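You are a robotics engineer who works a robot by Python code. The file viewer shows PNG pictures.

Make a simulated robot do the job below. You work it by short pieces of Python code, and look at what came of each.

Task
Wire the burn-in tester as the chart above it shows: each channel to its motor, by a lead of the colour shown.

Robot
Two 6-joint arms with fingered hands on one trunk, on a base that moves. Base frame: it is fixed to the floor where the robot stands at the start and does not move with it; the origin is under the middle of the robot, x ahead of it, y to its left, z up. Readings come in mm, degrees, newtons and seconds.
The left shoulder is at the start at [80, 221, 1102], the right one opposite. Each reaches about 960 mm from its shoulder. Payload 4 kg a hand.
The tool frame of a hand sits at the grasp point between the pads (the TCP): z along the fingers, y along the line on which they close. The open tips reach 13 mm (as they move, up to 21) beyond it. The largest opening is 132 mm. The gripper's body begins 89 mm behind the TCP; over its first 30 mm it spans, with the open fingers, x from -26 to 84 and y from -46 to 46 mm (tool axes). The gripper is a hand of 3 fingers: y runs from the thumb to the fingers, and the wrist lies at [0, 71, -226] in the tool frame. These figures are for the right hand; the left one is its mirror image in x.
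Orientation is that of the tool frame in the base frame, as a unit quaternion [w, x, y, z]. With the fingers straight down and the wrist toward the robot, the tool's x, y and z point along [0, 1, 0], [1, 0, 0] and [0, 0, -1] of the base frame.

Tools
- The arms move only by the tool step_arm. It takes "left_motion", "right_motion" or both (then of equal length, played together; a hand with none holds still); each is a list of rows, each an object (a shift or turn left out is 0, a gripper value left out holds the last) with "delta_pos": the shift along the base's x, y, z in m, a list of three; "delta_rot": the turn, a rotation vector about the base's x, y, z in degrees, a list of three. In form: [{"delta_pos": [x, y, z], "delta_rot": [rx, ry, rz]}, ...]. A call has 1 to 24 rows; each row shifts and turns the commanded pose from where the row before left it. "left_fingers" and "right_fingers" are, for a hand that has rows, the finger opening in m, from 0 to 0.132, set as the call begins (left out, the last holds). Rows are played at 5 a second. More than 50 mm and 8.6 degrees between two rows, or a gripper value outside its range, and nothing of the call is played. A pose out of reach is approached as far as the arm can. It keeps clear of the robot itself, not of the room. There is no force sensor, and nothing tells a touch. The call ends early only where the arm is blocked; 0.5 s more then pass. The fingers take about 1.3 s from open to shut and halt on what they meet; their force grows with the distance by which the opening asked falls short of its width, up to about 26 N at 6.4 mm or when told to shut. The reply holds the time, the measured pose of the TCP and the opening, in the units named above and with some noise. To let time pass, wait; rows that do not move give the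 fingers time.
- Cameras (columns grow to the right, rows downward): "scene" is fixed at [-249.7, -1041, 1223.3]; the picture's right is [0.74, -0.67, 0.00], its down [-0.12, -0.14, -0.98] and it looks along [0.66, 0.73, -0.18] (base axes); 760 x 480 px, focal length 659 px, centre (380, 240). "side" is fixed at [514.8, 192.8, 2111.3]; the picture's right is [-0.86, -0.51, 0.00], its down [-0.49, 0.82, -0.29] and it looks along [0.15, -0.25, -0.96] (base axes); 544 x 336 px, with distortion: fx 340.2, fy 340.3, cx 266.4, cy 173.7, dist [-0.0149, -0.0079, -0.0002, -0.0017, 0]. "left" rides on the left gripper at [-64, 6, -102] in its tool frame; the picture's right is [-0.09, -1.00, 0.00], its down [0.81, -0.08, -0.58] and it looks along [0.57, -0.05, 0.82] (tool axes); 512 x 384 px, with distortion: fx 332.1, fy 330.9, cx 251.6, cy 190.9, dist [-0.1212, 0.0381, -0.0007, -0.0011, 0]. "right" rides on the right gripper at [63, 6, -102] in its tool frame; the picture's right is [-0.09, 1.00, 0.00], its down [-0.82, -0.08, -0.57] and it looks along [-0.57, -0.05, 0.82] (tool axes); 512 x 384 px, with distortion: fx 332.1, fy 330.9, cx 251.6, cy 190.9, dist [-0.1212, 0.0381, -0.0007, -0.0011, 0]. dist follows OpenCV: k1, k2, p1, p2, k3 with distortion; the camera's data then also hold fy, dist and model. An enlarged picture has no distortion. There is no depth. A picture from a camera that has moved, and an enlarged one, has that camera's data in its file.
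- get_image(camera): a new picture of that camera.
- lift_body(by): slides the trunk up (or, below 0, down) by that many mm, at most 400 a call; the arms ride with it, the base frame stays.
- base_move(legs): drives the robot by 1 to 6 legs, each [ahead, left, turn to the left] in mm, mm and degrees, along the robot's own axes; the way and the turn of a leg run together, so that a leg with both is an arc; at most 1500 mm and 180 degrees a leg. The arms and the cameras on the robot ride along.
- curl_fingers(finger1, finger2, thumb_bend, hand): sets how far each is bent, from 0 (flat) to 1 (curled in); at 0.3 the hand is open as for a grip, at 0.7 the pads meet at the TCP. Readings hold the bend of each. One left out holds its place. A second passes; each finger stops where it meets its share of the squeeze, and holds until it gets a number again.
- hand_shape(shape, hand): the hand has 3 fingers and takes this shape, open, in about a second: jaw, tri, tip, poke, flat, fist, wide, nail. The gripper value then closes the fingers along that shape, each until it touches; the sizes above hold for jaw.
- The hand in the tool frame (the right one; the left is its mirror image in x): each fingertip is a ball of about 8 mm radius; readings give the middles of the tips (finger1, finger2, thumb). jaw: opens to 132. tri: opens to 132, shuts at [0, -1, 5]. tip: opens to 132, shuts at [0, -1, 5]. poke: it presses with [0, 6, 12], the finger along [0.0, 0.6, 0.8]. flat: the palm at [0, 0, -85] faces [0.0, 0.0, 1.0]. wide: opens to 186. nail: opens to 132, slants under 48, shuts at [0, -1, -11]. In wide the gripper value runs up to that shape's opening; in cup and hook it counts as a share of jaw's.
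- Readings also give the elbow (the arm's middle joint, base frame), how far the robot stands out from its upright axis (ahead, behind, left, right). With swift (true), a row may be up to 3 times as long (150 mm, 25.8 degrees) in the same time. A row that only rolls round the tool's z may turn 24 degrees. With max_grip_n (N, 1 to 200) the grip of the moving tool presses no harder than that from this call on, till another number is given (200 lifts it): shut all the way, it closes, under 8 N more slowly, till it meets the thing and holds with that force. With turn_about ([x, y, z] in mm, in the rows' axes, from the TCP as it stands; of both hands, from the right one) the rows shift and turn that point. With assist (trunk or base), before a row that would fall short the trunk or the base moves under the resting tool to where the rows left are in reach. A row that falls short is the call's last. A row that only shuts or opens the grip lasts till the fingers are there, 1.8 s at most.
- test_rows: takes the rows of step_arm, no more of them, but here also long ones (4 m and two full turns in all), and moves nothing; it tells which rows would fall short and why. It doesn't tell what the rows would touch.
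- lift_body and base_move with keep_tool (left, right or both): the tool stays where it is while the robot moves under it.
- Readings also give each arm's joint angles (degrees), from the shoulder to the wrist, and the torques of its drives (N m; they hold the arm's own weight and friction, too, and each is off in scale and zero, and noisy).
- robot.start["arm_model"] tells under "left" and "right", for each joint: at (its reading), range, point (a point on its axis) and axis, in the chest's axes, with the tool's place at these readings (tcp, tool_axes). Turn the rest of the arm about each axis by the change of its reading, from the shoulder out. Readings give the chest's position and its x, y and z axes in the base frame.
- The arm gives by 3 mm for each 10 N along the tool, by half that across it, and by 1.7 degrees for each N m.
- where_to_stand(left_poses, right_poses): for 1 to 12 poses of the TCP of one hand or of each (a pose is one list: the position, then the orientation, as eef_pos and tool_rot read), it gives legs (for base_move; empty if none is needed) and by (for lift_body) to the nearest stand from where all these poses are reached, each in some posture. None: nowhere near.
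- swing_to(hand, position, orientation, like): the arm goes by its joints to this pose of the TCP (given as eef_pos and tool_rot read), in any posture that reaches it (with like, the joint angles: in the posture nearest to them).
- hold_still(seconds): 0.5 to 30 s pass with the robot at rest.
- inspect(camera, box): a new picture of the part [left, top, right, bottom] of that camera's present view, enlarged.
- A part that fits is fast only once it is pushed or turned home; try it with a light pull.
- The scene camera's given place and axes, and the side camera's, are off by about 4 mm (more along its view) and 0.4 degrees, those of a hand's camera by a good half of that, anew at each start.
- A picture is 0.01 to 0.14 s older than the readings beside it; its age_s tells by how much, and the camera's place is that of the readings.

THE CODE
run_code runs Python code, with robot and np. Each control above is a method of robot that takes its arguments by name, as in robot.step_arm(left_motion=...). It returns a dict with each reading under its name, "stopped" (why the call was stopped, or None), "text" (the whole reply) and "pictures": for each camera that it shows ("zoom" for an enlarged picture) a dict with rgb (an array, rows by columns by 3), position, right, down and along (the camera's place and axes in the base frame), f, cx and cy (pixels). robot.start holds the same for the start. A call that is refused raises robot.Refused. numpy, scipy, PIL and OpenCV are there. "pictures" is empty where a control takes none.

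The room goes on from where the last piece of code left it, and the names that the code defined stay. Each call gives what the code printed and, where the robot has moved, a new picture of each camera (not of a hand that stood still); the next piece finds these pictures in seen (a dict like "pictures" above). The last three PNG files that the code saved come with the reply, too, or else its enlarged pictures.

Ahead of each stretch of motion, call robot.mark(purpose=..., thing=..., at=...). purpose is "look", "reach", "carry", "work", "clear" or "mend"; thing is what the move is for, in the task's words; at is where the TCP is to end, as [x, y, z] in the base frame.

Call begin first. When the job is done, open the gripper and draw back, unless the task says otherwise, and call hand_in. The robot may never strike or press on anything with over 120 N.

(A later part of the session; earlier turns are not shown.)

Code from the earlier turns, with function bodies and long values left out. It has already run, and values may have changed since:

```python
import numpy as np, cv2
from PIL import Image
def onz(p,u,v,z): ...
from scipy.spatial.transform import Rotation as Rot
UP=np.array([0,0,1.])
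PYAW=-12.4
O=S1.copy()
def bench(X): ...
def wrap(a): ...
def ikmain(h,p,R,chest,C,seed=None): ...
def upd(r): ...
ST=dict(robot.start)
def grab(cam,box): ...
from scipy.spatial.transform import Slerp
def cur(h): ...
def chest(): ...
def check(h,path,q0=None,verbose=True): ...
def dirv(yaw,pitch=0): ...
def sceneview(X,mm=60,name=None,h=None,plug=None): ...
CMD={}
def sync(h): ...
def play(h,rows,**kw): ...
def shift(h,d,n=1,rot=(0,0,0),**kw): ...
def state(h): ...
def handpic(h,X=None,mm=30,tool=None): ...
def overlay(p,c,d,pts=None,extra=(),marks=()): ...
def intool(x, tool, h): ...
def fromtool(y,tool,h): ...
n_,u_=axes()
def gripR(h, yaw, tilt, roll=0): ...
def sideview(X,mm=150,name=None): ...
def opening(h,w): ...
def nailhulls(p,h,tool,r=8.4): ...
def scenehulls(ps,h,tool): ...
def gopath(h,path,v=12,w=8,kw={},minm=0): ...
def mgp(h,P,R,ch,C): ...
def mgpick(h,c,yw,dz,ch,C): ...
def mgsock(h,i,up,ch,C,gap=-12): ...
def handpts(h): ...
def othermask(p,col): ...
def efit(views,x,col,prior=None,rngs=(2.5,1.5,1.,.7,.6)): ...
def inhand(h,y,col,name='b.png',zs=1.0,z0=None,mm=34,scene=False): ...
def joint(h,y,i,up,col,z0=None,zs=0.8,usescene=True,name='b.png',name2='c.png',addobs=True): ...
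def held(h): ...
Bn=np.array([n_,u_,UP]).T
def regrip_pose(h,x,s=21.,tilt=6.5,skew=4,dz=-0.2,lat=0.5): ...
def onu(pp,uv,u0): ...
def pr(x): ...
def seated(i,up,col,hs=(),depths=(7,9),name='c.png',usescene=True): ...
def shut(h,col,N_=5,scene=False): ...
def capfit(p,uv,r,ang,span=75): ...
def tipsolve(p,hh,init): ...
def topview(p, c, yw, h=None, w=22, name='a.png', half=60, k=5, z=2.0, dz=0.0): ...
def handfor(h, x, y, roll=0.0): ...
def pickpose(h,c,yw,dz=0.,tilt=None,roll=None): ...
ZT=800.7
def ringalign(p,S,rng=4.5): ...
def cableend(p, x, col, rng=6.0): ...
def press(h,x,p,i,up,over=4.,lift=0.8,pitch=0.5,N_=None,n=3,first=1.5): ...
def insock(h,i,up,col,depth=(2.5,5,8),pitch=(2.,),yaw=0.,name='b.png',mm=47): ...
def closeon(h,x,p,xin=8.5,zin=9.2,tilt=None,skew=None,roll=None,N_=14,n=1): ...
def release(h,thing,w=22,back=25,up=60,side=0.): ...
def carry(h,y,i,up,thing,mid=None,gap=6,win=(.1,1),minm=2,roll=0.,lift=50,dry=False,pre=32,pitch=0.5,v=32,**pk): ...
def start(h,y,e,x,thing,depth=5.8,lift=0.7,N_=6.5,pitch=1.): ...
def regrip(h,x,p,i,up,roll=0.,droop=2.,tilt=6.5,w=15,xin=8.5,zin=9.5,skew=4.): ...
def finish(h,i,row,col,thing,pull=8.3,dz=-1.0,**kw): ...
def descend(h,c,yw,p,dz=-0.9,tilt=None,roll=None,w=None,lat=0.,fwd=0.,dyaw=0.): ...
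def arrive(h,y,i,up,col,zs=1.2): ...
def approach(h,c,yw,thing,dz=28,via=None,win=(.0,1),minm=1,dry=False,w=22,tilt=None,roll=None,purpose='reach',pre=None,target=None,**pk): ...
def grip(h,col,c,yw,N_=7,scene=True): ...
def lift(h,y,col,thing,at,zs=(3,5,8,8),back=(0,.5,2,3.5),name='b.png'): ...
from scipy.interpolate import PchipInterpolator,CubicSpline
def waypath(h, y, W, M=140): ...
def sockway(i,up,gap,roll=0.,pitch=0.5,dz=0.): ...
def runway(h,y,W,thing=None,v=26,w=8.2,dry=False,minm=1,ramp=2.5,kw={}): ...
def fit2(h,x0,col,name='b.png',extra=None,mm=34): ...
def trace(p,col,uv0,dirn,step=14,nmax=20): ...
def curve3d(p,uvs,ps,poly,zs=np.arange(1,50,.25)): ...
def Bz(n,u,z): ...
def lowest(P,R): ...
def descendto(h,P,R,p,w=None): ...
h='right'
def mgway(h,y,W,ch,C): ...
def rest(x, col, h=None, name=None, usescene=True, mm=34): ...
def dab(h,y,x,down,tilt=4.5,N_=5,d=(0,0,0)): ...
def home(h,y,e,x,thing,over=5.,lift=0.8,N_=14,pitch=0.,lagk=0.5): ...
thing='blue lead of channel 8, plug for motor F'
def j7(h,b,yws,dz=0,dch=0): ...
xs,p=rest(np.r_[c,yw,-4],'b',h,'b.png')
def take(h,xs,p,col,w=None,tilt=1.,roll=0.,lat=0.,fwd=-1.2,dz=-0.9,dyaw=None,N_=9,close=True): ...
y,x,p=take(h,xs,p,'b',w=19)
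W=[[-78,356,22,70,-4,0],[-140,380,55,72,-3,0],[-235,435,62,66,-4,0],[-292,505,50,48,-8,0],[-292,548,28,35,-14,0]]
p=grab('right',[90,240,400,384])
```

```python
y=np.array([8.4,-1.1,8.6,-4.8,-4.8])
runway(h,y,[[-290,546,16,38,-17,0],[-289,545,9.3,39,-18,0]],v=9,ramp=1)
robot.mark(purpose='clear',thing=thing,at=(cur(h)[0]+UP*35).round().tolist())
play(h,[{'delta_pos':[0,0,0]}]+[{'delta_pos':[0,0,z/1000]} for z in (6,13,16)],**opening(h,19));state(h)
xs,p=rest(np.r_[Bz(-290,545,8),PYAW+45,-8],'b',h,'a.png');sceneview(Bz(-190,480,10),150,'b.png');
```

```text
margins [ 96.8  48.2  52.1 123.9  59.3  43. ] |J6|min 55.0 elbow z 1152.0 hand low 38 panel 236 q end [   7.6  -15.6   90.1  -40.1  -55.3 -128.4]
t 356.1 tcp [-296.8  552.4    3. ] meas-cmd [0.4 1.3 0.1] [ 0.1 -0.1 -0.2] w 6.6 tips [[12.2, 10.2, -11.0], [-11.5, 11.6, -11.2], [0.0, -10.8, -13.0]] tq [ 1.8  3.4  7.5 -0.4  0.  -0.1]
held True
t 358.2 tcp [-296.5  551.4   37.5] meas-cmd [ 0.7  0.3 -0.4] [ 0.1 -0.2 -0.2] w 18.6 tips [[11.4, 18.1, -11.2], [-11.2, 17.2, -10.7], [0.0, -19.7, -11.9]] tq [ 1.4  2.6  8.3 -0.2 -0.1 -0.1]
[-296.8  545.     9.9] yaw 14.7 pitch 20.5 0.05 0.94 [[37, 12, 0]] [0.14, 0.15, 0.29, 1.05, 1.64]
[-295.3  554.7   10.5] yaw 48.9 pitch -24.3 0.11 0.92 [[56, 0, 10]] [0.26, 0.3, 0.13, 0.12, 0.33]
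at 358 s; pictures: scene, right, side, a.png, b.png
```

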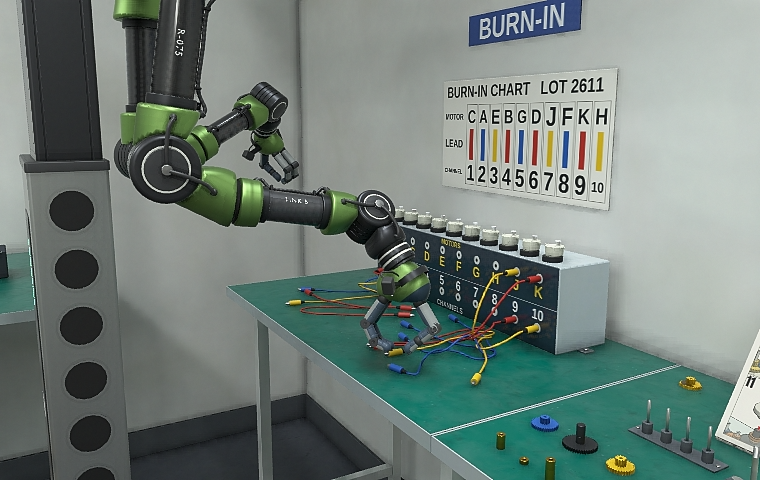

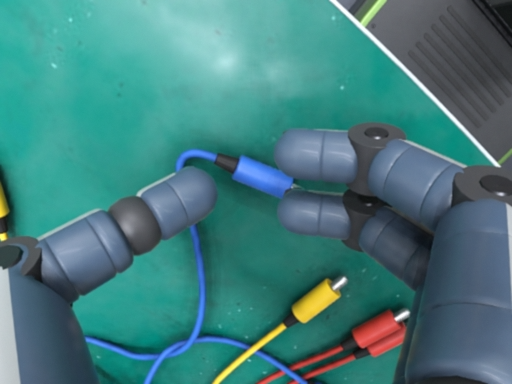

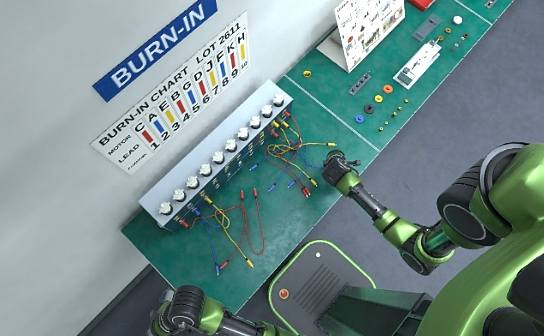

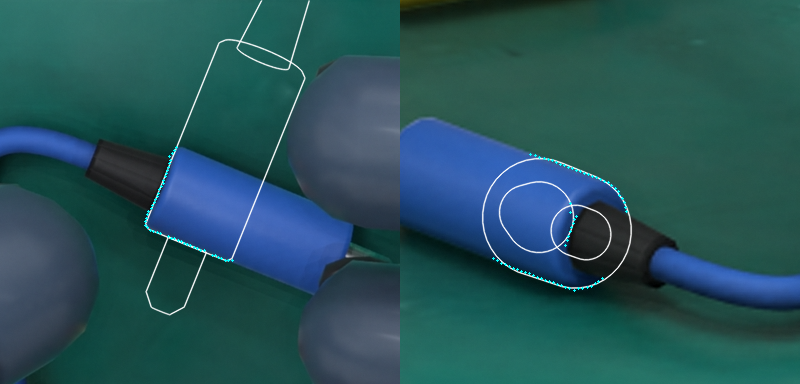

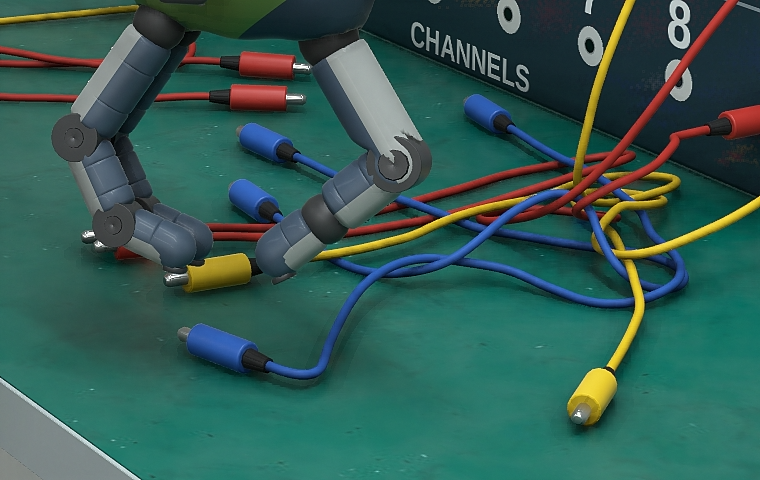

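```python
ps=sceneview(Bz(-190,480,10),150)
def guess(ps,uv,yaw,pitch=0): return np.r_[onz(ps,*uv,ZT+6.5),PYAW+yaw,pitch]
L={}
for k,uv,yw_,col in [('b5',(220,348),108,'b'),('b6',(487,114),77,'b'),('b3',(264,142),95,'b'),('b4',(252,199),80,'b')]:
    print(k,end=' ');L[k],_=rest(guess(ps,uv,yw_),col,None,None)
print('r4',end=' ');L['r4'],_=rest(guess(ps,(258,97),-30),'r',None,None)
print('r3',end=' ');L['r3'],_=rest(guess(ps,(268,66),-46),'r',None,None)
def thumbpose(h,T,yw,tilt,roll,w,dz=0.):
    R=gripR(h,PYAW+yw,tilt,roll);ty=-(w/2+9.4);P=Bz(T[0],T[1],0)-R@np.array([0,ty,-12.])
    low=min((R@np.array(t))[2] for t in ([17,w/2+2,-2.5],[-17,w/2+2,-2.5],[5,ty+3,-2.6],[-5,ty+3,-2.6]));P[2]=ZT-low+dz;return P,R
P,R=thumbpose(h,(-23.5,375),10,6,4,30,30)
approach(h,None,None,'x',target=(P,R),via=[Bz(-220,440,110),Bz(-50,352,110)],dry=True,win=(0,.8))
for T,a in [((-23.5,375),10),((-32,374),35),((-44,373),60),((-55,372),80)]:
    print(T,a,end=' ');check(h,[thumbpose(h,T,a,6-a/16,4-a/25,30)]*2,q0=ikmain(h,*thumbpose(h,T,a,6-a/16,4-a/25,30),*chest()))
```

```text
b5 [-291.4  537.2    6. ] yaw 104.2 pitch -0.2 0.07 1.0 [[137, 15, 41]] [0.25, 0.26, 0.13, 0.39, 0.26]
b6 [-37.3 352.4   6.1] yaw 79.4 pitch -0.6 0.07 0.99 [[118, 9, 41]] [0.34, 0.3, 0.13, 0.29, 0.25]
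b3 [-147.9  338.6    6.1] yaw 91.7 pitch -0.4 0.05 1.0 [[126, 11, 41]] [0.3, 0.31, 0.13, 0.33, 0.24]
b4 [-194.8  403.4    6.3] yaw 81.6 pitch -1.6 0.05 0.98 [[108, 7, 40]] [0.29, 0.3, 0.14, 0.29, 0.28]
r4 [-114.9  279.1    6.1] yaw -35.2 pitch -0.4 0.06 0.74 [[150, 49, 36]] [0.37, 0.34, 0.15, 1.09, 0.37]
r3 [-83.  236.4   6.1] yaw -48.5 pitch 0.5 0.11 0.82 [[150, 41, 28]] [0.38, 0.42, 0.16, 1.32, 0.44]
margins [ 91.9  51.2  40.6 125.5  30.   45.9] |J6|min 60.0 elbow z 1147.0 hand low 63 panel 7 q end [-15.1  27.6  42.6 -38.4 -72.7 -70.1]
[[-297.0, 551.0, 40.0], [-264.0, 511.0, 62.0], [-226.0, 473.0, 77.0], [-184.0, 439.0, 86.0], [-142.0, 409.0, 88.0], [-102.0, 385.0, 84.0], [-68.0, 366.0, 74.0], [-42.0, 354.0, 56.0], [-27.0, 350.0, 32.0]] 11
(-23.5, 375) 10 margins [ 91.8  88.5  20.6 122.3  51.  110.1] |J6|min 64.0 elbow z 1241.0 hand low 33 panel 6 q end [-15.2  35.5  22.6 -41.7 -64.  -61.9]
(-32, 374) 35 margins [ 92.3  88.7  42.8 122.9  57.8  82.8] |J6|min 57.0 elbow z 1193.0 hand low 34 panel 4 q end [-14.7  22.7  44.8 -41.1 -57.2 -89.2]
(-44, 373) 60 margins [ 94.2  80.7  54.6 129.9  69.5  54.2] |J6|min 46.0 elbow z 1171.0 hand low 34 panel 5 q end [ -12.8   14.7   56.6  -34.1  -45.5 -117.8]
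(-55, 372) 80 margins [ 96.7  76.1  60.8 144.   78.   24.6] |J6|min 37.0 elbow z 1161.0 hand low 35 panel 12 q end [ -10.3   10.1   62.8  -20.   -37.  -147.4]
at 358 s; pictures: 1026_zoom.png, 1027_zoom.png, 1028_zoom.png
```

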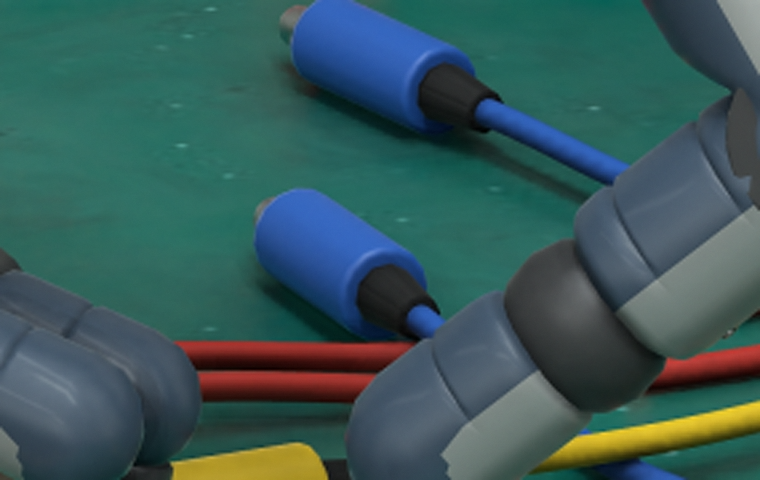

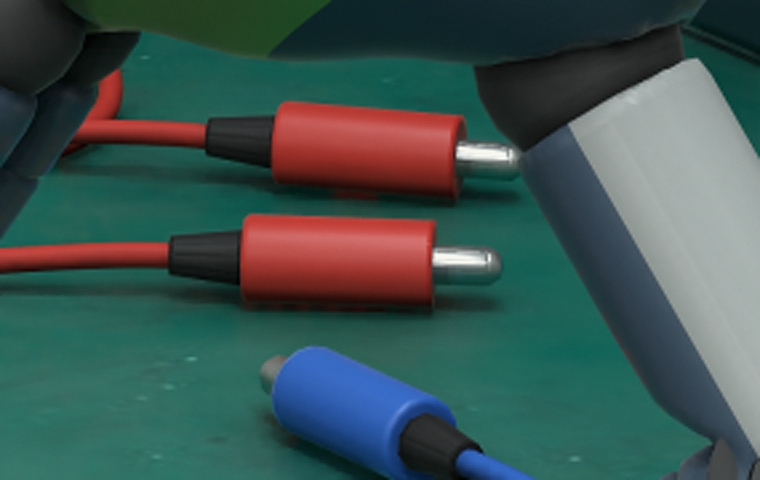

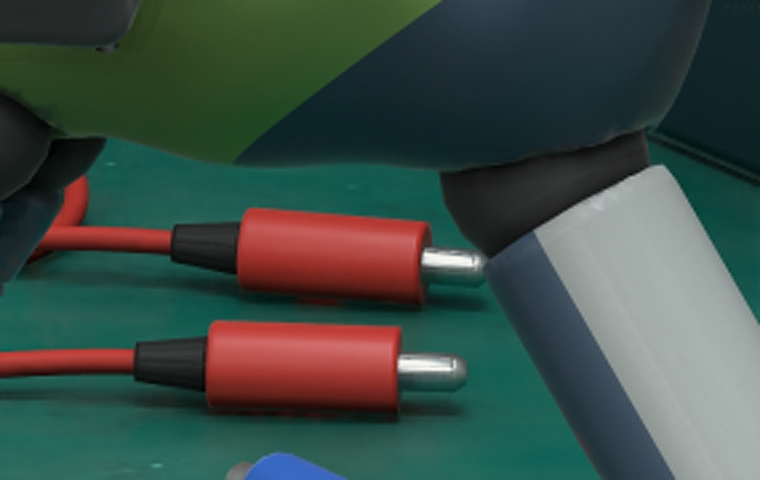

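```python
thing='blue lead, plug for channel 8'
P,R=thumbpose(h,(-31,362),8,8,4,30,62)
approach(h,None,None,thing,target=(P,R),via=[Bz(-220,440,105),Bz(-80,350,100)],win=(0,.85),w=30,dz=62)
upd(robot.lift_body(by=-35));sync('left');sync('right');state(h);print(chest()[0])
xs,p=rest(L['b6'],'b',h,'b.png');topview(p['full'],xs[:3],PYAW,None,20,'a.png',k=4,z=4,half=80);
```

```text
margins [ 90.1  48.6  45.5 126.3  34.8  44.2] |J6|min 60.0 elbow z 1147.0 hand low 73 panel 16 q end [-16.9  22.8  56.  -37.4 -80.2 -71.1]
t 361.0 tcp [-32.6 335.2  62.1] meas-cmd [ 0.3 -1.6  0.5] [-0.   0.1 -0. ] w 29.1 tips [[12.3, 23.0, -9.7], [-11.6, 23.7, -10.9], [-0.6, -24.3, -12.0]] tq [ 1.6 15.8  7.9 -0.3 -0.1 -0.1]
t 362.2 tcp [-34.  336.3  27.9] meas-cmd [0. 0. 0.] [0. 0. 0.] w 29.1 tips [[12.3, 23.0, -9.7], [-11.6, 23.7, -10.9], [-0.6, -24.3, -12.0]] tq [ 1.6 16.1  7.6 -0.4 -0.1  0.1]
[ 218.7  114.9 1490.9]
[-36.  351.    6.5] yaw 79.3 pitch -2.5 0.04 0.99 [[150, 40, 59]] [0.12, 0.06, 0.19, 0.53, 0.8]
[-37.3 352.4   6.1] yaw 79.7 pitch -0.7 0.06 0.99 [[119, 10, 41]] [0.34, 0.3, 0.13, 0.28, 0.25]
at 362 s; pictures: scene, right, left, side, b.png, a.png
```

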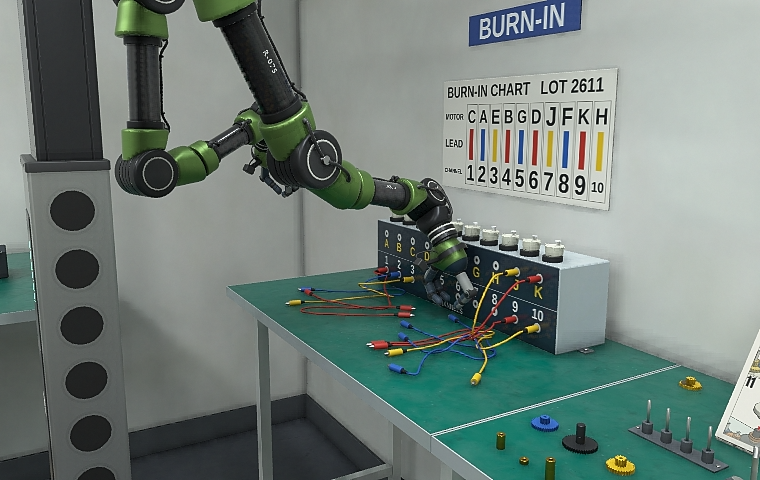

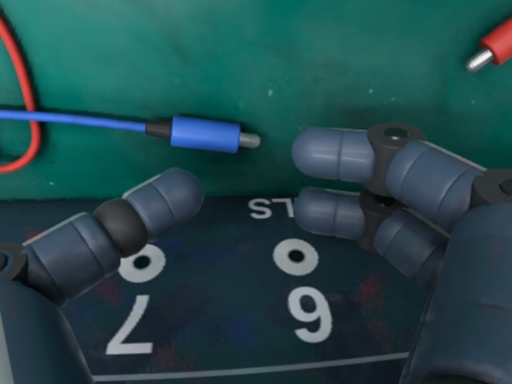

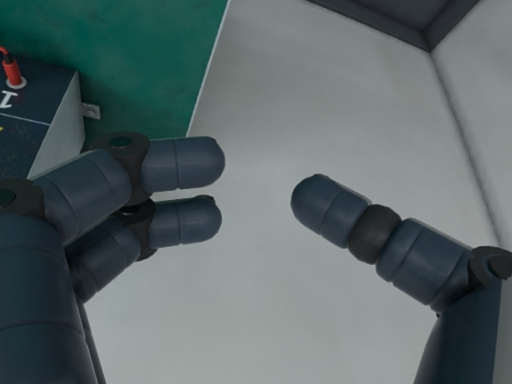

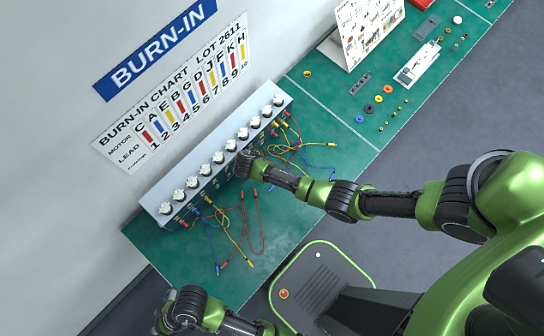

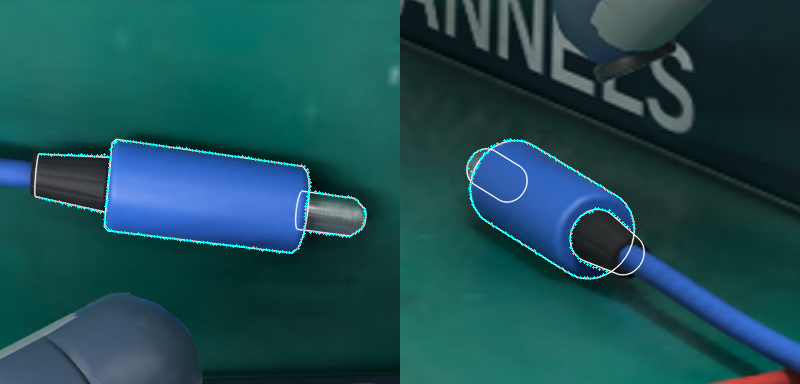

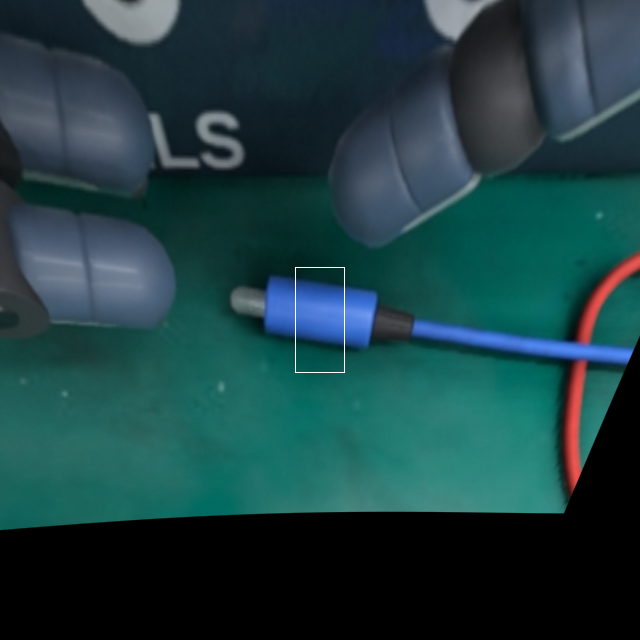

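```python
def posepath(h,poses,M=120):
    # smooth path through hand poses, from the commanded one
    Ps=[CMD[h][0]]+[p_[0] for p_ in poses];Rs=Rot.from_matrix([CMD[h][1]]+[p_[1] for p_ in poses])
    t=np.r_[0,np.cumsum(np.sqrt(np.linalg.norm(np.diff(Ps,axis=0),axis=1)**2+np.degrees((Rs[1:]*Rs[:-1].inv()).magnitude())**2*.6))]
    f=PchipInterpolator(t,(np.array(Ps)-O)@Bn);sl_=Slerp(t,Rs)
    return [(O+Bn@f(s),sl_(min(s,t[-1])).as_matrix()) for s in np.linspace(0,t[-1],M+1)]
CMD[h]=(np.r_[p['tool'][0][:2],cur(h)[0][2]],p['tool'][1])
poses=[thumbpose(h,(-22.6,362.3),8,8,4,30,16),thumbpose(h,(-22,362.3),8,8,4,30,-0.6)]
robot.mark(purpose='reach',thing=thing,at=poses[-1][0].round().tolist())
gopath(h,posepath(h,poses),v=10)
xs,p=rest(xs,'b',h,'b.png');print('thumb',bench(p['tool'][0]+p['tool'][1]@np.array(ST[h+'_fingertips'][2]))-UP*(ZT-O[2]))
```

```text
margins [ 90.1  89.6  41.  125.4  35.5 101.4] |J6|min 74.0 elbow z 1161.0 hand low 32 panel 7 q end [-16.5  27.6  43.  -38.6 -73.5 -66.1]
t 363.9 tcp [-20.7 338.5  -0.6] meas-cmd [3.2 1.4 0.4] [-0.1  0.1 -0. ] w 30.0 tips [[12.3, 23.0, -9.7], [-11.6, 23.7, -10.9], [0.1, -22.5, -13.1]] tq [ 0.9 14.8  5.8  0.1  0.1  0. ]
[-34.6 352.    6.9] yaw 78.6 pitch -3.4 0.07 0.99 [[143, 39, 59]] [0.14, 0.06, 0.19, 0.62, 0.85]
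[-37.2 352.2   6.1] yaw 79.9 pitch -0.4 0.05 0.98 [[115, 6, 41]] [0.35, 0.31, 0.13, 0.32, 0.26]
thumb [-20.3 361.4  11.6]
at 364 s; pictures: scene, right, side, b.png
```

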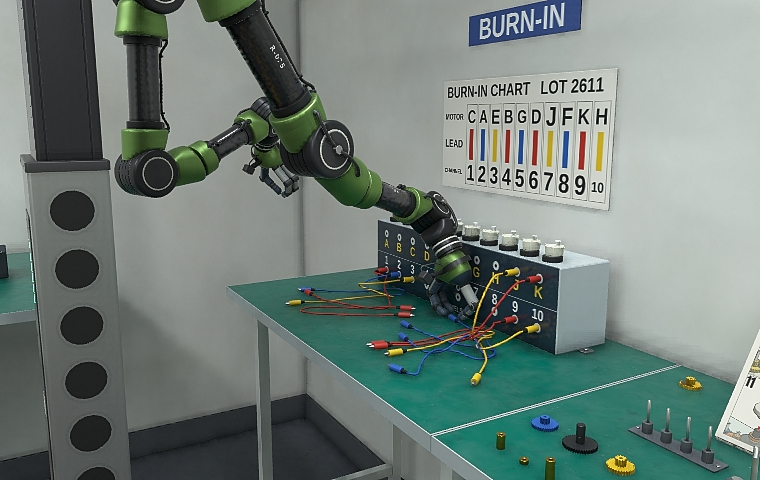

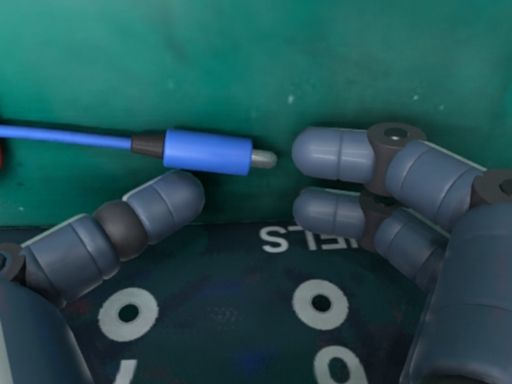

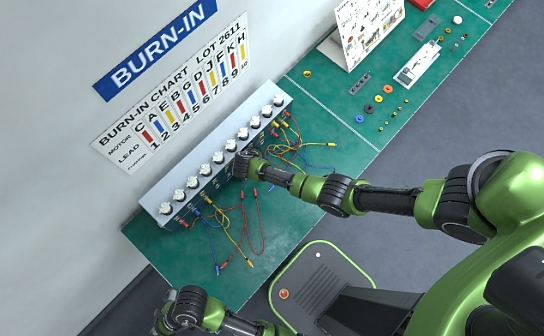

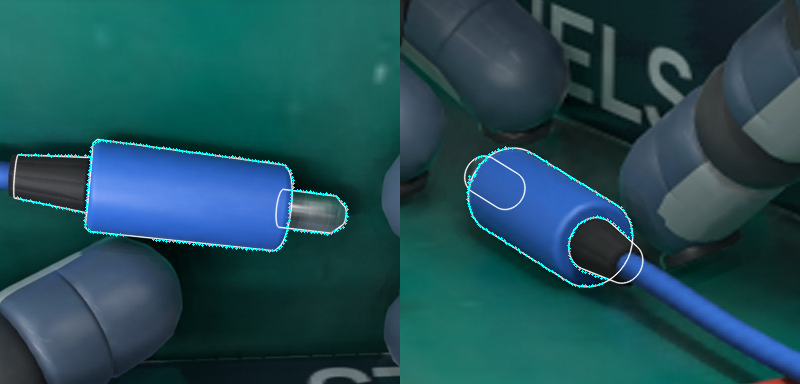

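```python
robot.mark(purpose='work',thing='draw the blue plug off the panel',at=thumbpose(h,(-47,362),57,4,2,30)[0].round().tolist())
poses=[thumbpose(h,(-27,362.3),13,7.5,4,30,0.5),thumbpose(h,(-35,362),30,6.5,3.5,30,0.5),thumbpose(h,(-47,362),57,4,2.5,30,0.5)]
gopath(h,posepath(h,poses),v=10,w=8)
xs,p=rest(np.r_[Bz(-59,353,6.3),PYAW+90,0],'b',h,'b.png');print('thumb',bench(p['tool'][0]+p['tool'][1]@np.array(ST[h+'_fingertips'][2]))-UP*(ZT-O[2]),intool(xs,p['tool'],h))
```

```text
margins [ 90.5  78.4  44.3 125.4  42.2  53.5] |J6|min 53.0 elbow z 1133.0 hand low 32 panel 7 q end [ -13.8   12.4   66.1  -30.7  -52.8 -118.5]
t 366.1 tcp [-66.4 347.6  -0.3] meas-cmd [ 1.  -0.2  0.5] [-0.2 -0.2 -0.4] w 29.9 tips [[12.3, 23.0, -9.7], [-11.6, 23.7, -10.9], [-0.6, -23.9, -12.1]] tq [ 1.5  9.7  6.6  0.1 -0.2 -0.1]
[-60.4 352.5   6.3] yaw 91.5 pitch -1.5 0.06 1.0 [[128, 25, 60]] [0.11, 0.11, 0.18, 0.32, 0.55]
[-62.5 352.3   6. ] yaw 91.9 pitch -0.2 0.04 1.0 [[129, 12, 39]] [0.32, 0.29, 0.13, 0.34, 0.24]
thumb [-45.7 362.8  10. ] [ 0.8 -6.1  7.7 34.9 -6. ]
at 366 s; pictures: scene, right, side, b.png
```

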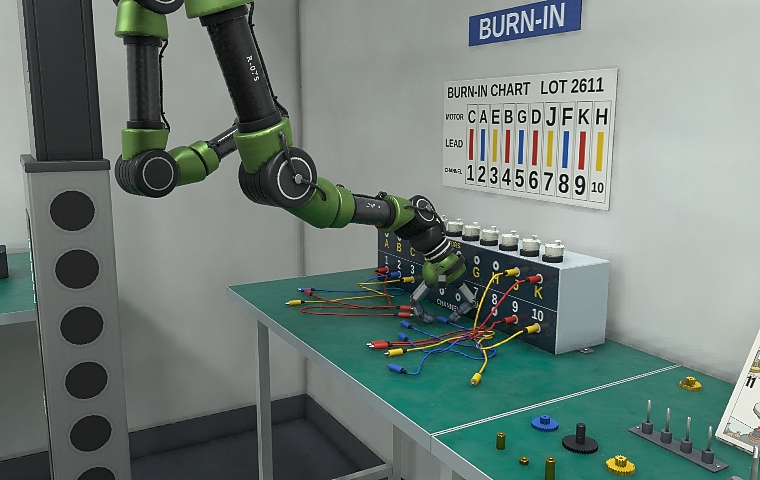

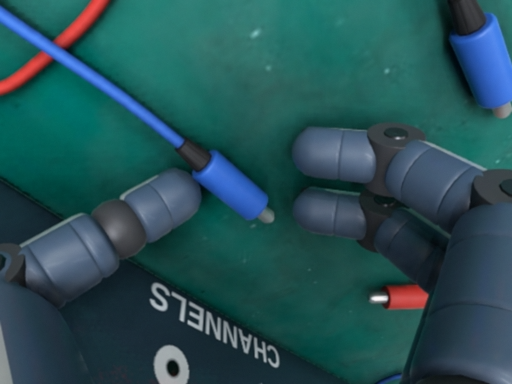

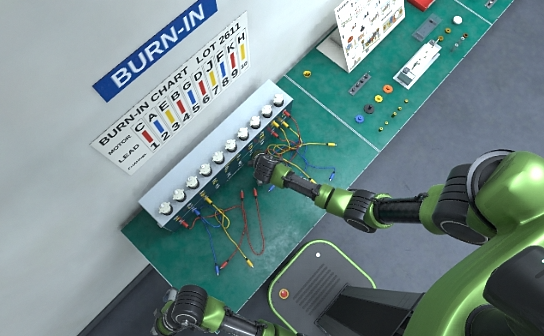

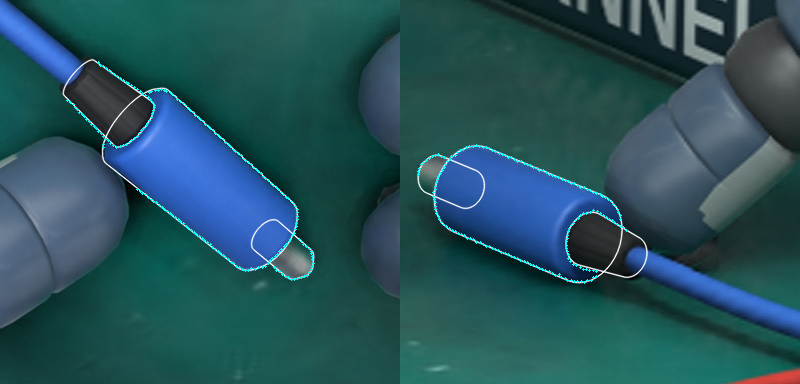

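```python
poses=[thumbpose(h,(-51,361.8),72,2.7,1.2,30,0.2),thumbpose(h,(-53,361.3),86,1.5,0,30,-0.6)]
robot.mark(purpose='reach',thing=thing,at=poses[-1][0].round().tolist())
gopath(h,posepath(h,poses),v=10,w=8)
xs,p=rest(np.r_[Bz(-67,353,6.3),PYAW+95,0],'b',h,'b.png',usescene=False);y0=intool(xs,p['tool'],h);print(y0)
assert 5<y0[0]<10.5 and y0[3]<18
play(h,[{'delta_pos':[0,0,0]}],max_grip_n=7,**opening(h,0));state(h);sceneview(xs[:3],40,'c.png')
y,x,p=inhand(h,[y0[0],-1,8.3,-4,-1.5],'b',name='a.png')
```

```text
margins [ 93.4  73.8  64.9 134.3  63.6  13.2] |J6|min 41.0 elbow z 1125.0 hand low 34 panel 9 q end [ -10.2    7.8   71.4  -12.2  -40.5 -158.8]
t 368.1 tcp [-75.7 358.9  -1.5] meas-cmd [ 1.6 -0.4  1.2] [-0.2 -0.2 -0.3] w 30.0 tips [[12.3, 23.0, -9.7], [-11.6, 23.7, -10.9], [-0.6, -23.9, -12.1]] tq [ 1.7  8.1  6.6  0.2 -0.4 -0.1]
[-65.6 350.5   6.2] yaw 95.9 pitch -1.1 0.04 0.98 [[119, 21, 57]] [0.07, 0.14, 0.17, 0.22, 0.51]
[ 9.2 -8.7  7.9  9.9 -2.4]
t 369.5 tcp [-76.3 360.1  -3.6] meas-cmd [ 1.1  0.8 -0.9] [-0.2 -0.2 -0. ] w 5.8 tips [[11.9, 8.1, -11.5], [-11.9, 11.5, -10.1], [-0.5, -12.9, -12.3]] tq [ 1.5  9.5  6.5  0.1  0.  -0.1]
in hand [10.  -1.2  8.2  1.7 -2.1] {'med': 0.06, 'inl': 0.97, 'n': [[71, 19, 28]], 'sd': [0.2, 0.5, 0.6, 0.24, 0.67]} world [-74.3 351.1   5.6] pitch -0.8
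at 370 s; pictures: scene, right, side, b.png, c.png, a.png
```

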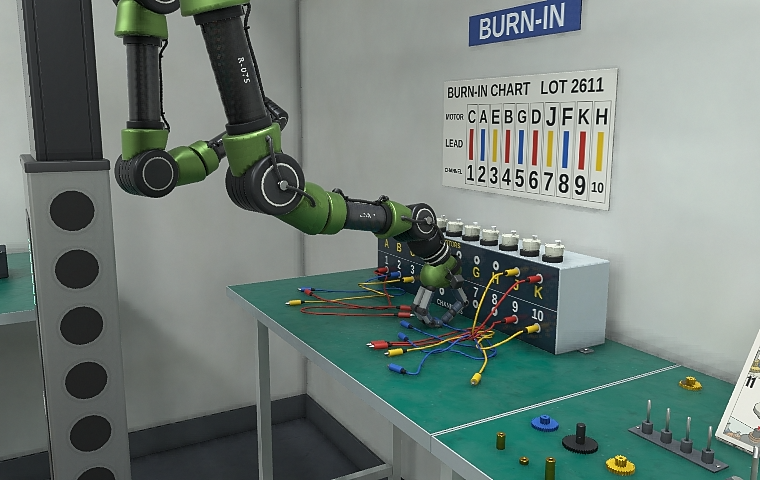

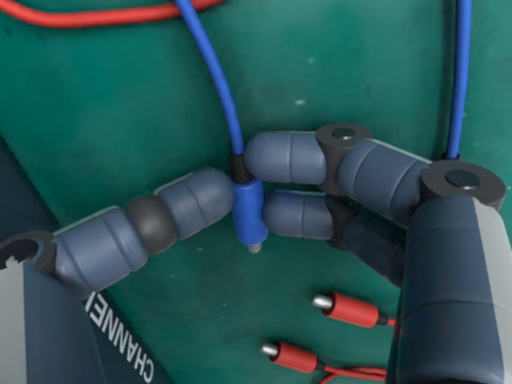

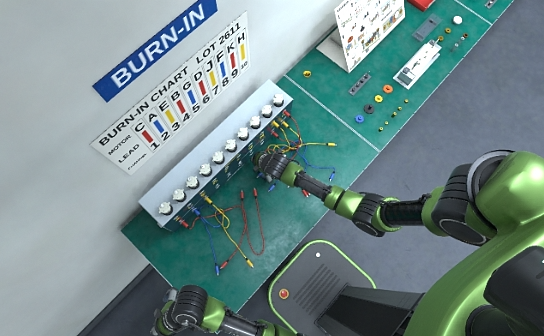

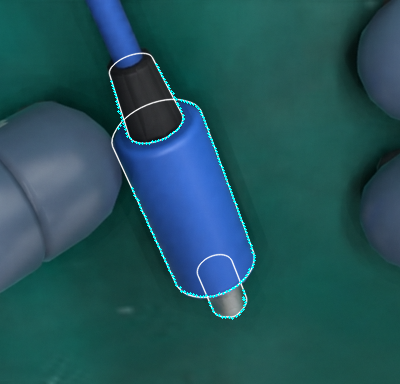

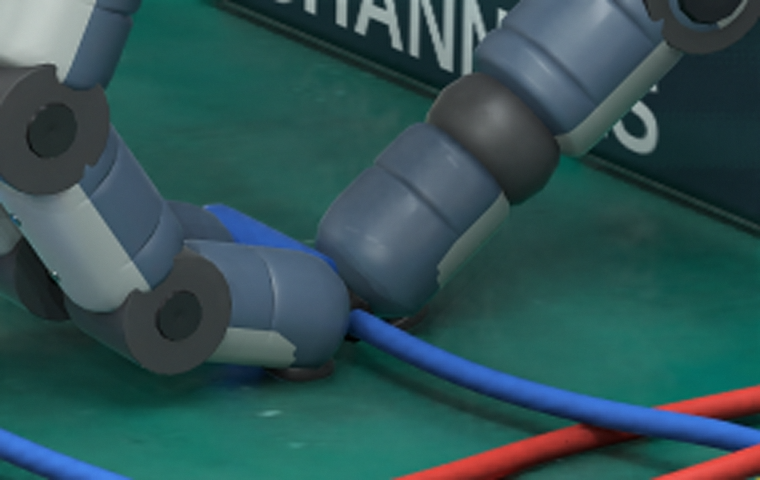

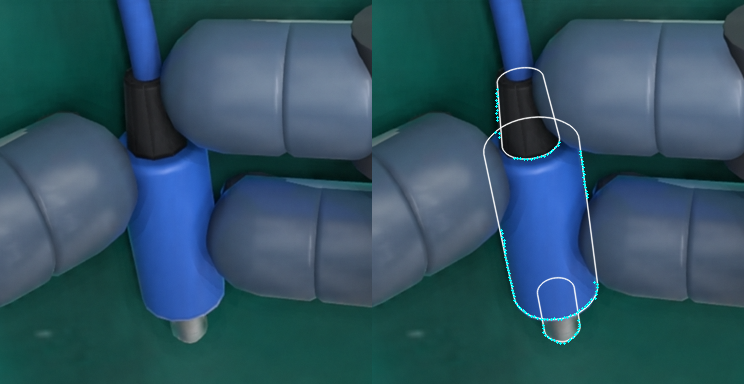

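```python
sync(h);CMD[h]=(CMD[h][0]+UP*0.3,CMD[h][1])
W=[[-76,351,14,87.5,-0.5,0],[-88,350,24,87,0,0],[-125,343,26,87,0,1],[-143,340.3,23.5,87,0,2],[-145.6,340,19,87,0,2]]
runway(h,y,W,dry=True)
runway(h,y,W,thing=thing,v=14,ramp=2)
xx,ph=fit2(h,fromtool(y,cur(h),h),'b',name='a.png');sceneview(xx[:3]-6*UP,40,'b.png');
```

```text
margins [ 93.7  63.3  59.9 151.3  66.6  12.5] |J6|min 40.0 elbow z 1113.0 hand low 35 panel 9 q end [ -13.3   -2.7   86.6  -12.7  -47.6 -155.9]
6 rows; J6 [-40.0, -42.0, -44.0, -45.0, -45.0, -46.0, -46.0, -47.0, -48.0, -48.0, -48.0] J4 [72.0, 74.0, 77.0, 79.0, 81.0, 82.0, 83.0, 85.0, 86.0, 87.0, 87.0] J7 [-159.0, -159.0, -159.0, -159.0, -159.0, -158.0, -158.0, -157.0, -157.0, -157.0, -156.0]
margins [ 93.7  63.3  59.9 151.3  66.6  12.5] |J6|min 40.0 elbow z 1113.0 hand low 35 panel 9 q end [ -13.3   -2.7   86.6  -12.7  -47.6 -155.9]
t 371.8 tcp [-147.2  348.5    9.4] meas-cmd [ 0.7 -1.  -1.1] [0.4 0.1 0.2] w 4.9 tips [[11.9, 8.1, -11.5], [-11.9, 11.5, -10.1], [0.5, -12.5, -12.3]] tq [ 2.   7.9  8.5  0.2  0.3 -0.1]
held True
plug [-144.7  337.7   17.1] yaw 84.9 pitch 1.6 {'med': 0.06, 'inl': 0.95, 'n': [[61, 16, 21], [0, 0, 0]], 'sd': [0.33, 0.84, 0.96, 0.4, 0.87]} in hand [11.7 -1.4  5.8 -0.6 -0.8]
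at 372 s; pictures: scene, right, side, a.png, b.png
```

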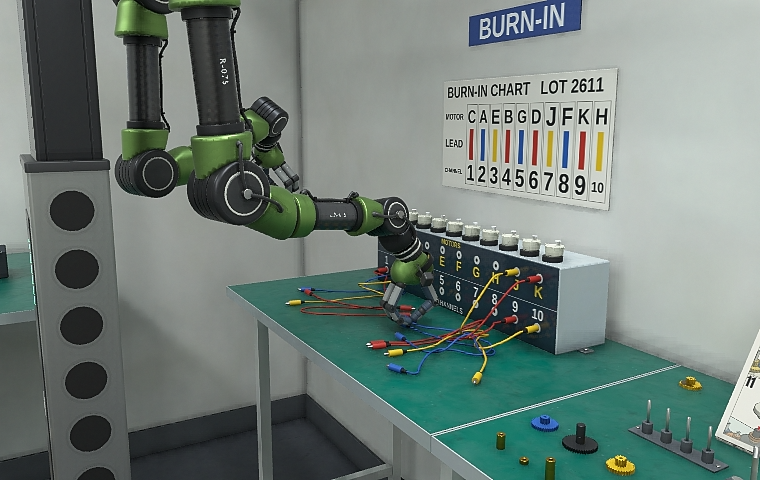

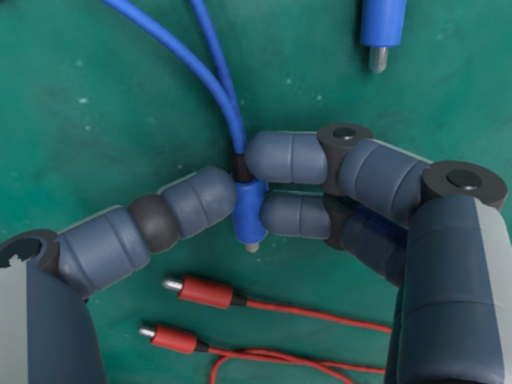

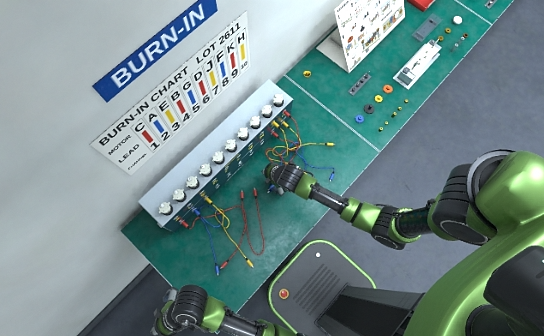

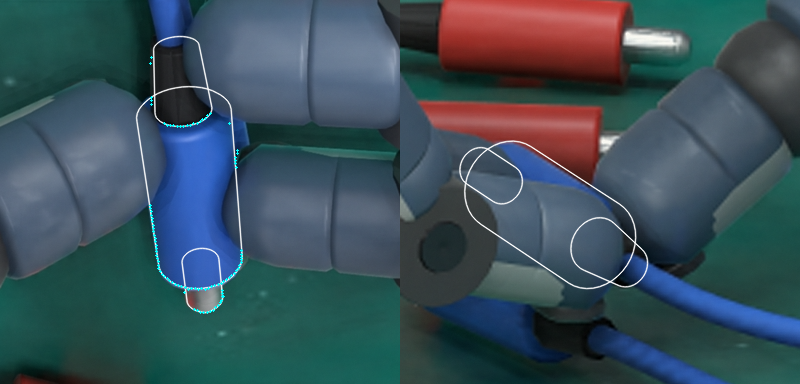

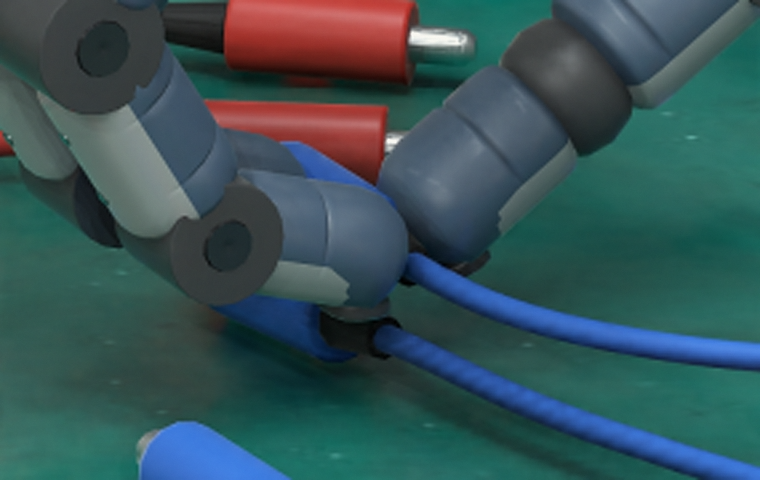

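```python
shift(h,-2.6*n_+0.6*UP,1);state(h)
y1,x,p=inhand(h,[10.3,-1.2,7.8,0,-1.5],'b',name='a.png',z0=7.8);sceneview(x[:3]-6*UP,40,'b.png');
```

```text
t 372.9 tcp [-150.   351.     9.6] meas-cmd [ 0.5  1.5 -1.5] [0.4 0.1 0.2] w 4.9 tips [[11.9, 8.1, -11.5], [-11.9, 11.5, -10.1], [0.5, -12.5, -12.3]] tq [ 1.4  7.4  8.7  0.   0.2 -0. ]
in hand [10.6 -1.2  7.3 -1.  -1.7] {'med': 0.07, 'inl': 0.92, 'n': [[69, 15, 20]], 'sd': [0.22, 0.59, 0.67, 0.35, 0.72]} world [-148.2  340.2   17.2] pitch 0.7
at 373 s; pictures: scene, side, a.png, b.png
```

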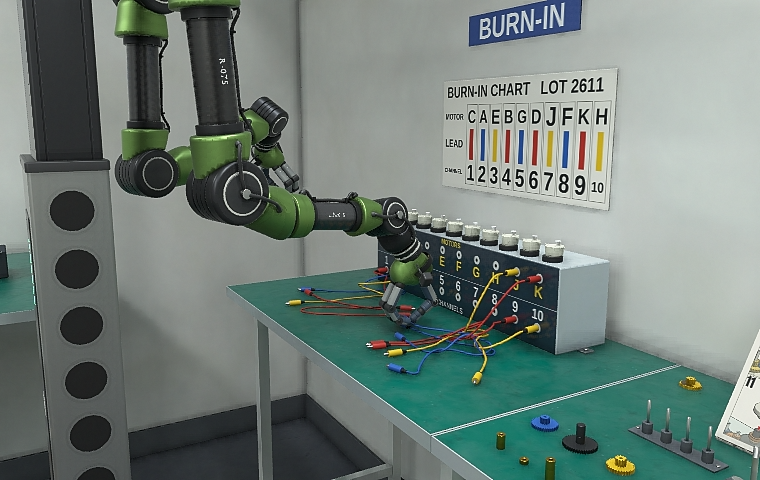

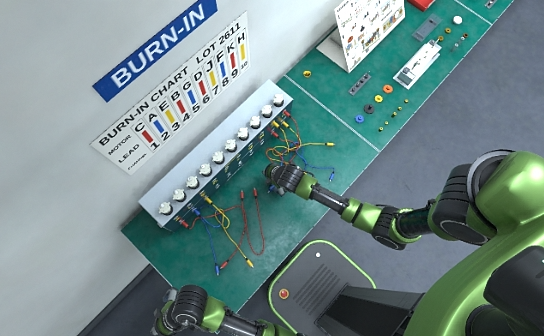

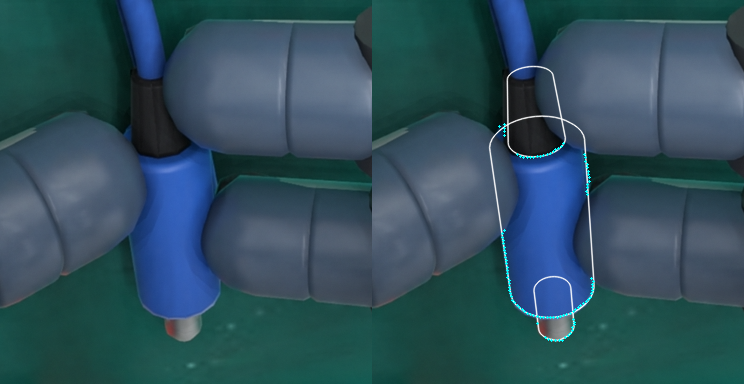

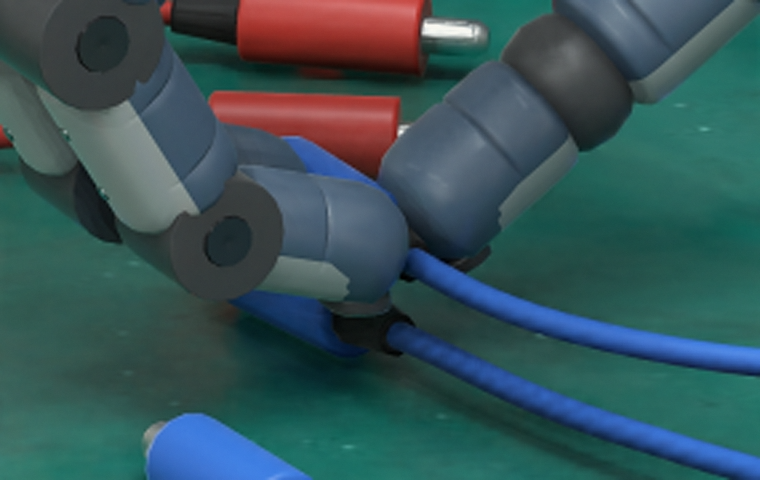

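```python
def deepen(h,x,p,zax=17.6,yd=(8.6,0.6,10.3,2,6),roll=2.,w=14,lag=0.5):
    m=1 if h=='left' else -1;Pt,Rt=p['tool'];x2=np.r_[x[:2],ZT+zax,x[3],0]
    P,R=handfor(h,x2,[yd[0],yd[1]*m,yd[2],yd[3]*m,-yd[4]],roll);rot=Rot.from_matrix(R@Rt.T).as_rotvec(degrees=True);d=P-Pt
    d[2]=P[2]-lag-CMD[h][0][2];print('shift',d@Bn,rot,'target tcp z',round(P[2]-ZT,1))
    play(h,[{'delta_pos':[0,0,0]}]+[{'delta_pos':list(d/2000),'delta_rot':list(rot/2)}]*2,**opening(h,w));state(h);return x2
robot.mark(purpose='reach',thing='deeper grip on the blue plug for channel 8',at=(cur(h)[0]-3*UP).round().tolist())
x2=deepen(h,x,p,yd=(8.6,0.6,10.3,1,6))
y1,x,p=inhand(h,[8.6,0,10.3,3,-6],'b',name='a.png',z0=10.3);sceneview(x[:3]-6*UP,40,'b.png');
```

```text
shift [ 0.7 -2.8 -5.1] [ 3.3 -1.5 -0.2] target tcp z 6.5
t 375.1 tcp [-148.6  346.8    5.8] meas-cmd [ 1.2  0.  -0.2] [ 0.5  0.3 -0. ] w 14.1 tips [[12.0, 14.9, -10.4], [-12.5, 14.9, -11.0], [0.0, -15.6, -12.0]] tq [ 1.8  7.   8.1  0.1  0.4 -0.1]
in hand [ 8.   0.6 10.6  6.2 -3.3] {'med': 0.08, 'inl': 0.84, 'n': [[49, 14, 36]], 'sd': [0.19, 0.61, 0.69, 0.36, 0.81]} world [-148.3  340.8   16.1] pitch 2.7
at 376 s; pictures: scene, right, side, a.png, b.png
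```

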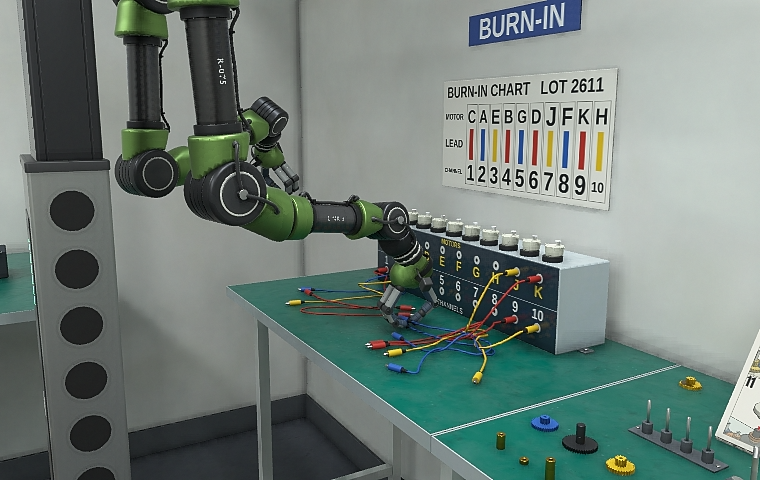

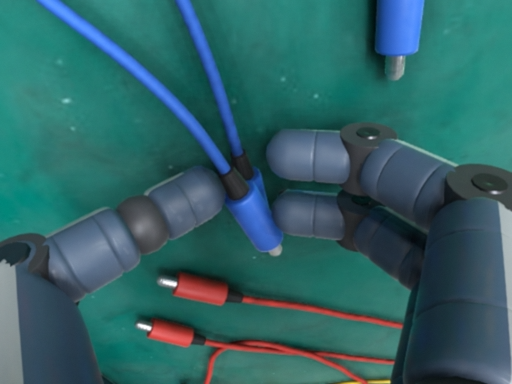

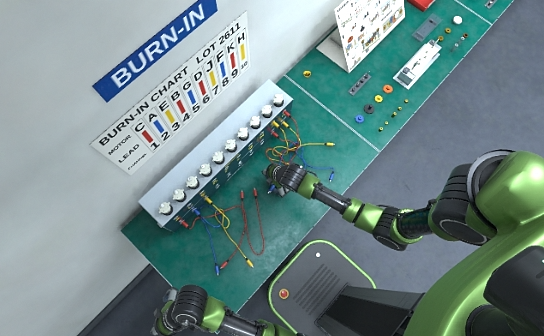

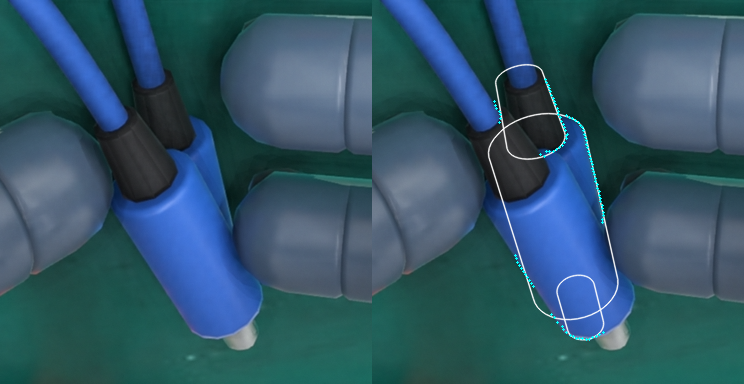

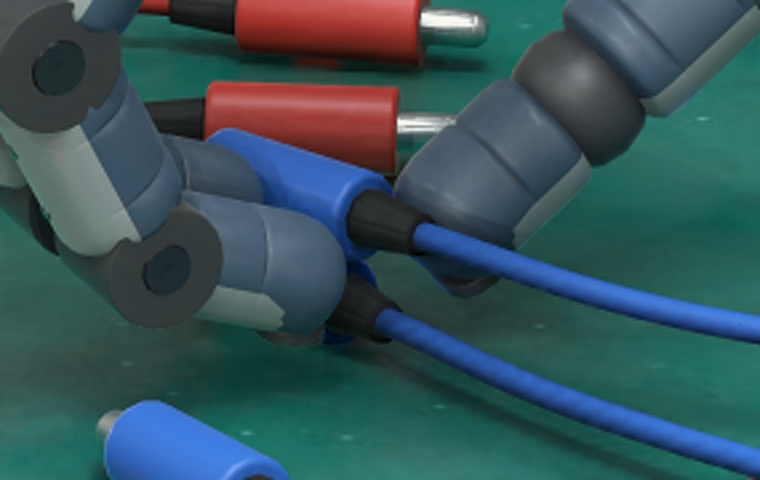

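```python
def multi(h,ys,col,name='a.png',mm=40,usescene=True,prior=None):
    ph=handpic(h,tool=[-8 if h=='right' else 8,0,-10],mm=mm);X=ph['tool'][0]+ph['tool'][1]@np.array([-8 if h=='right' else 8,0,-10]);views=[(ph,nailhulls(ph,h,ph['tool'],8.0))]
    if usescene: ps=sceneview(X,40);views.append((ps,scenehulls(ps,h,ph['tool'])))
    res=[]
    for yy in ys:
        try:
            x1,E,q=efit(views,fromtool(np.array(yy,float),ph['tool'],h),col,prior=prior,rngs=(3,2,1.3,.9,.6));res.append((sum(map(sum,q['n']))*q['inl'],x1,E,q))
        except ValueError: pass
    _,x1,E,q=max(res,key=lambda t:t[0]);y=intool(x1,ph['tool'],h);print(bench(x1[:3])-UP*(ZT-O[2]),'yaw %.1f pitch %.1f'%(wrap(x1[3]-PYAW),x1[4]),q['med'],q['inl'],q['n'],'in hand',y)
    if name: Image.fromarray(np.hstack([(lambda im:im[(im.shape[0]-384)//2:(im.shape[0]+384)//2,(im.shape[1]-400)//2:(im.shape[1]+400)//2])(overlay(v[0],x1[:3],dirv(x1[3],x1[4]),E_)) for v,E_ in zip(views,E)])).save(name)
    return y,x1,ph
y1,x,p=multi(h,[[a,0,b,c_,-6] for a in (8,10) for b in (11,14) for c_ in (20,27)],'b')
```

```text
[-148.4  332.8   16.3] yaw 104.0 pitch 0.7 0.07 0.91 [[84, 19, 37], [4, 0, 27]] in hand [14.4  0.8  8.8 18.7 -5.3]
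at 377 s; pictures: a.png
```

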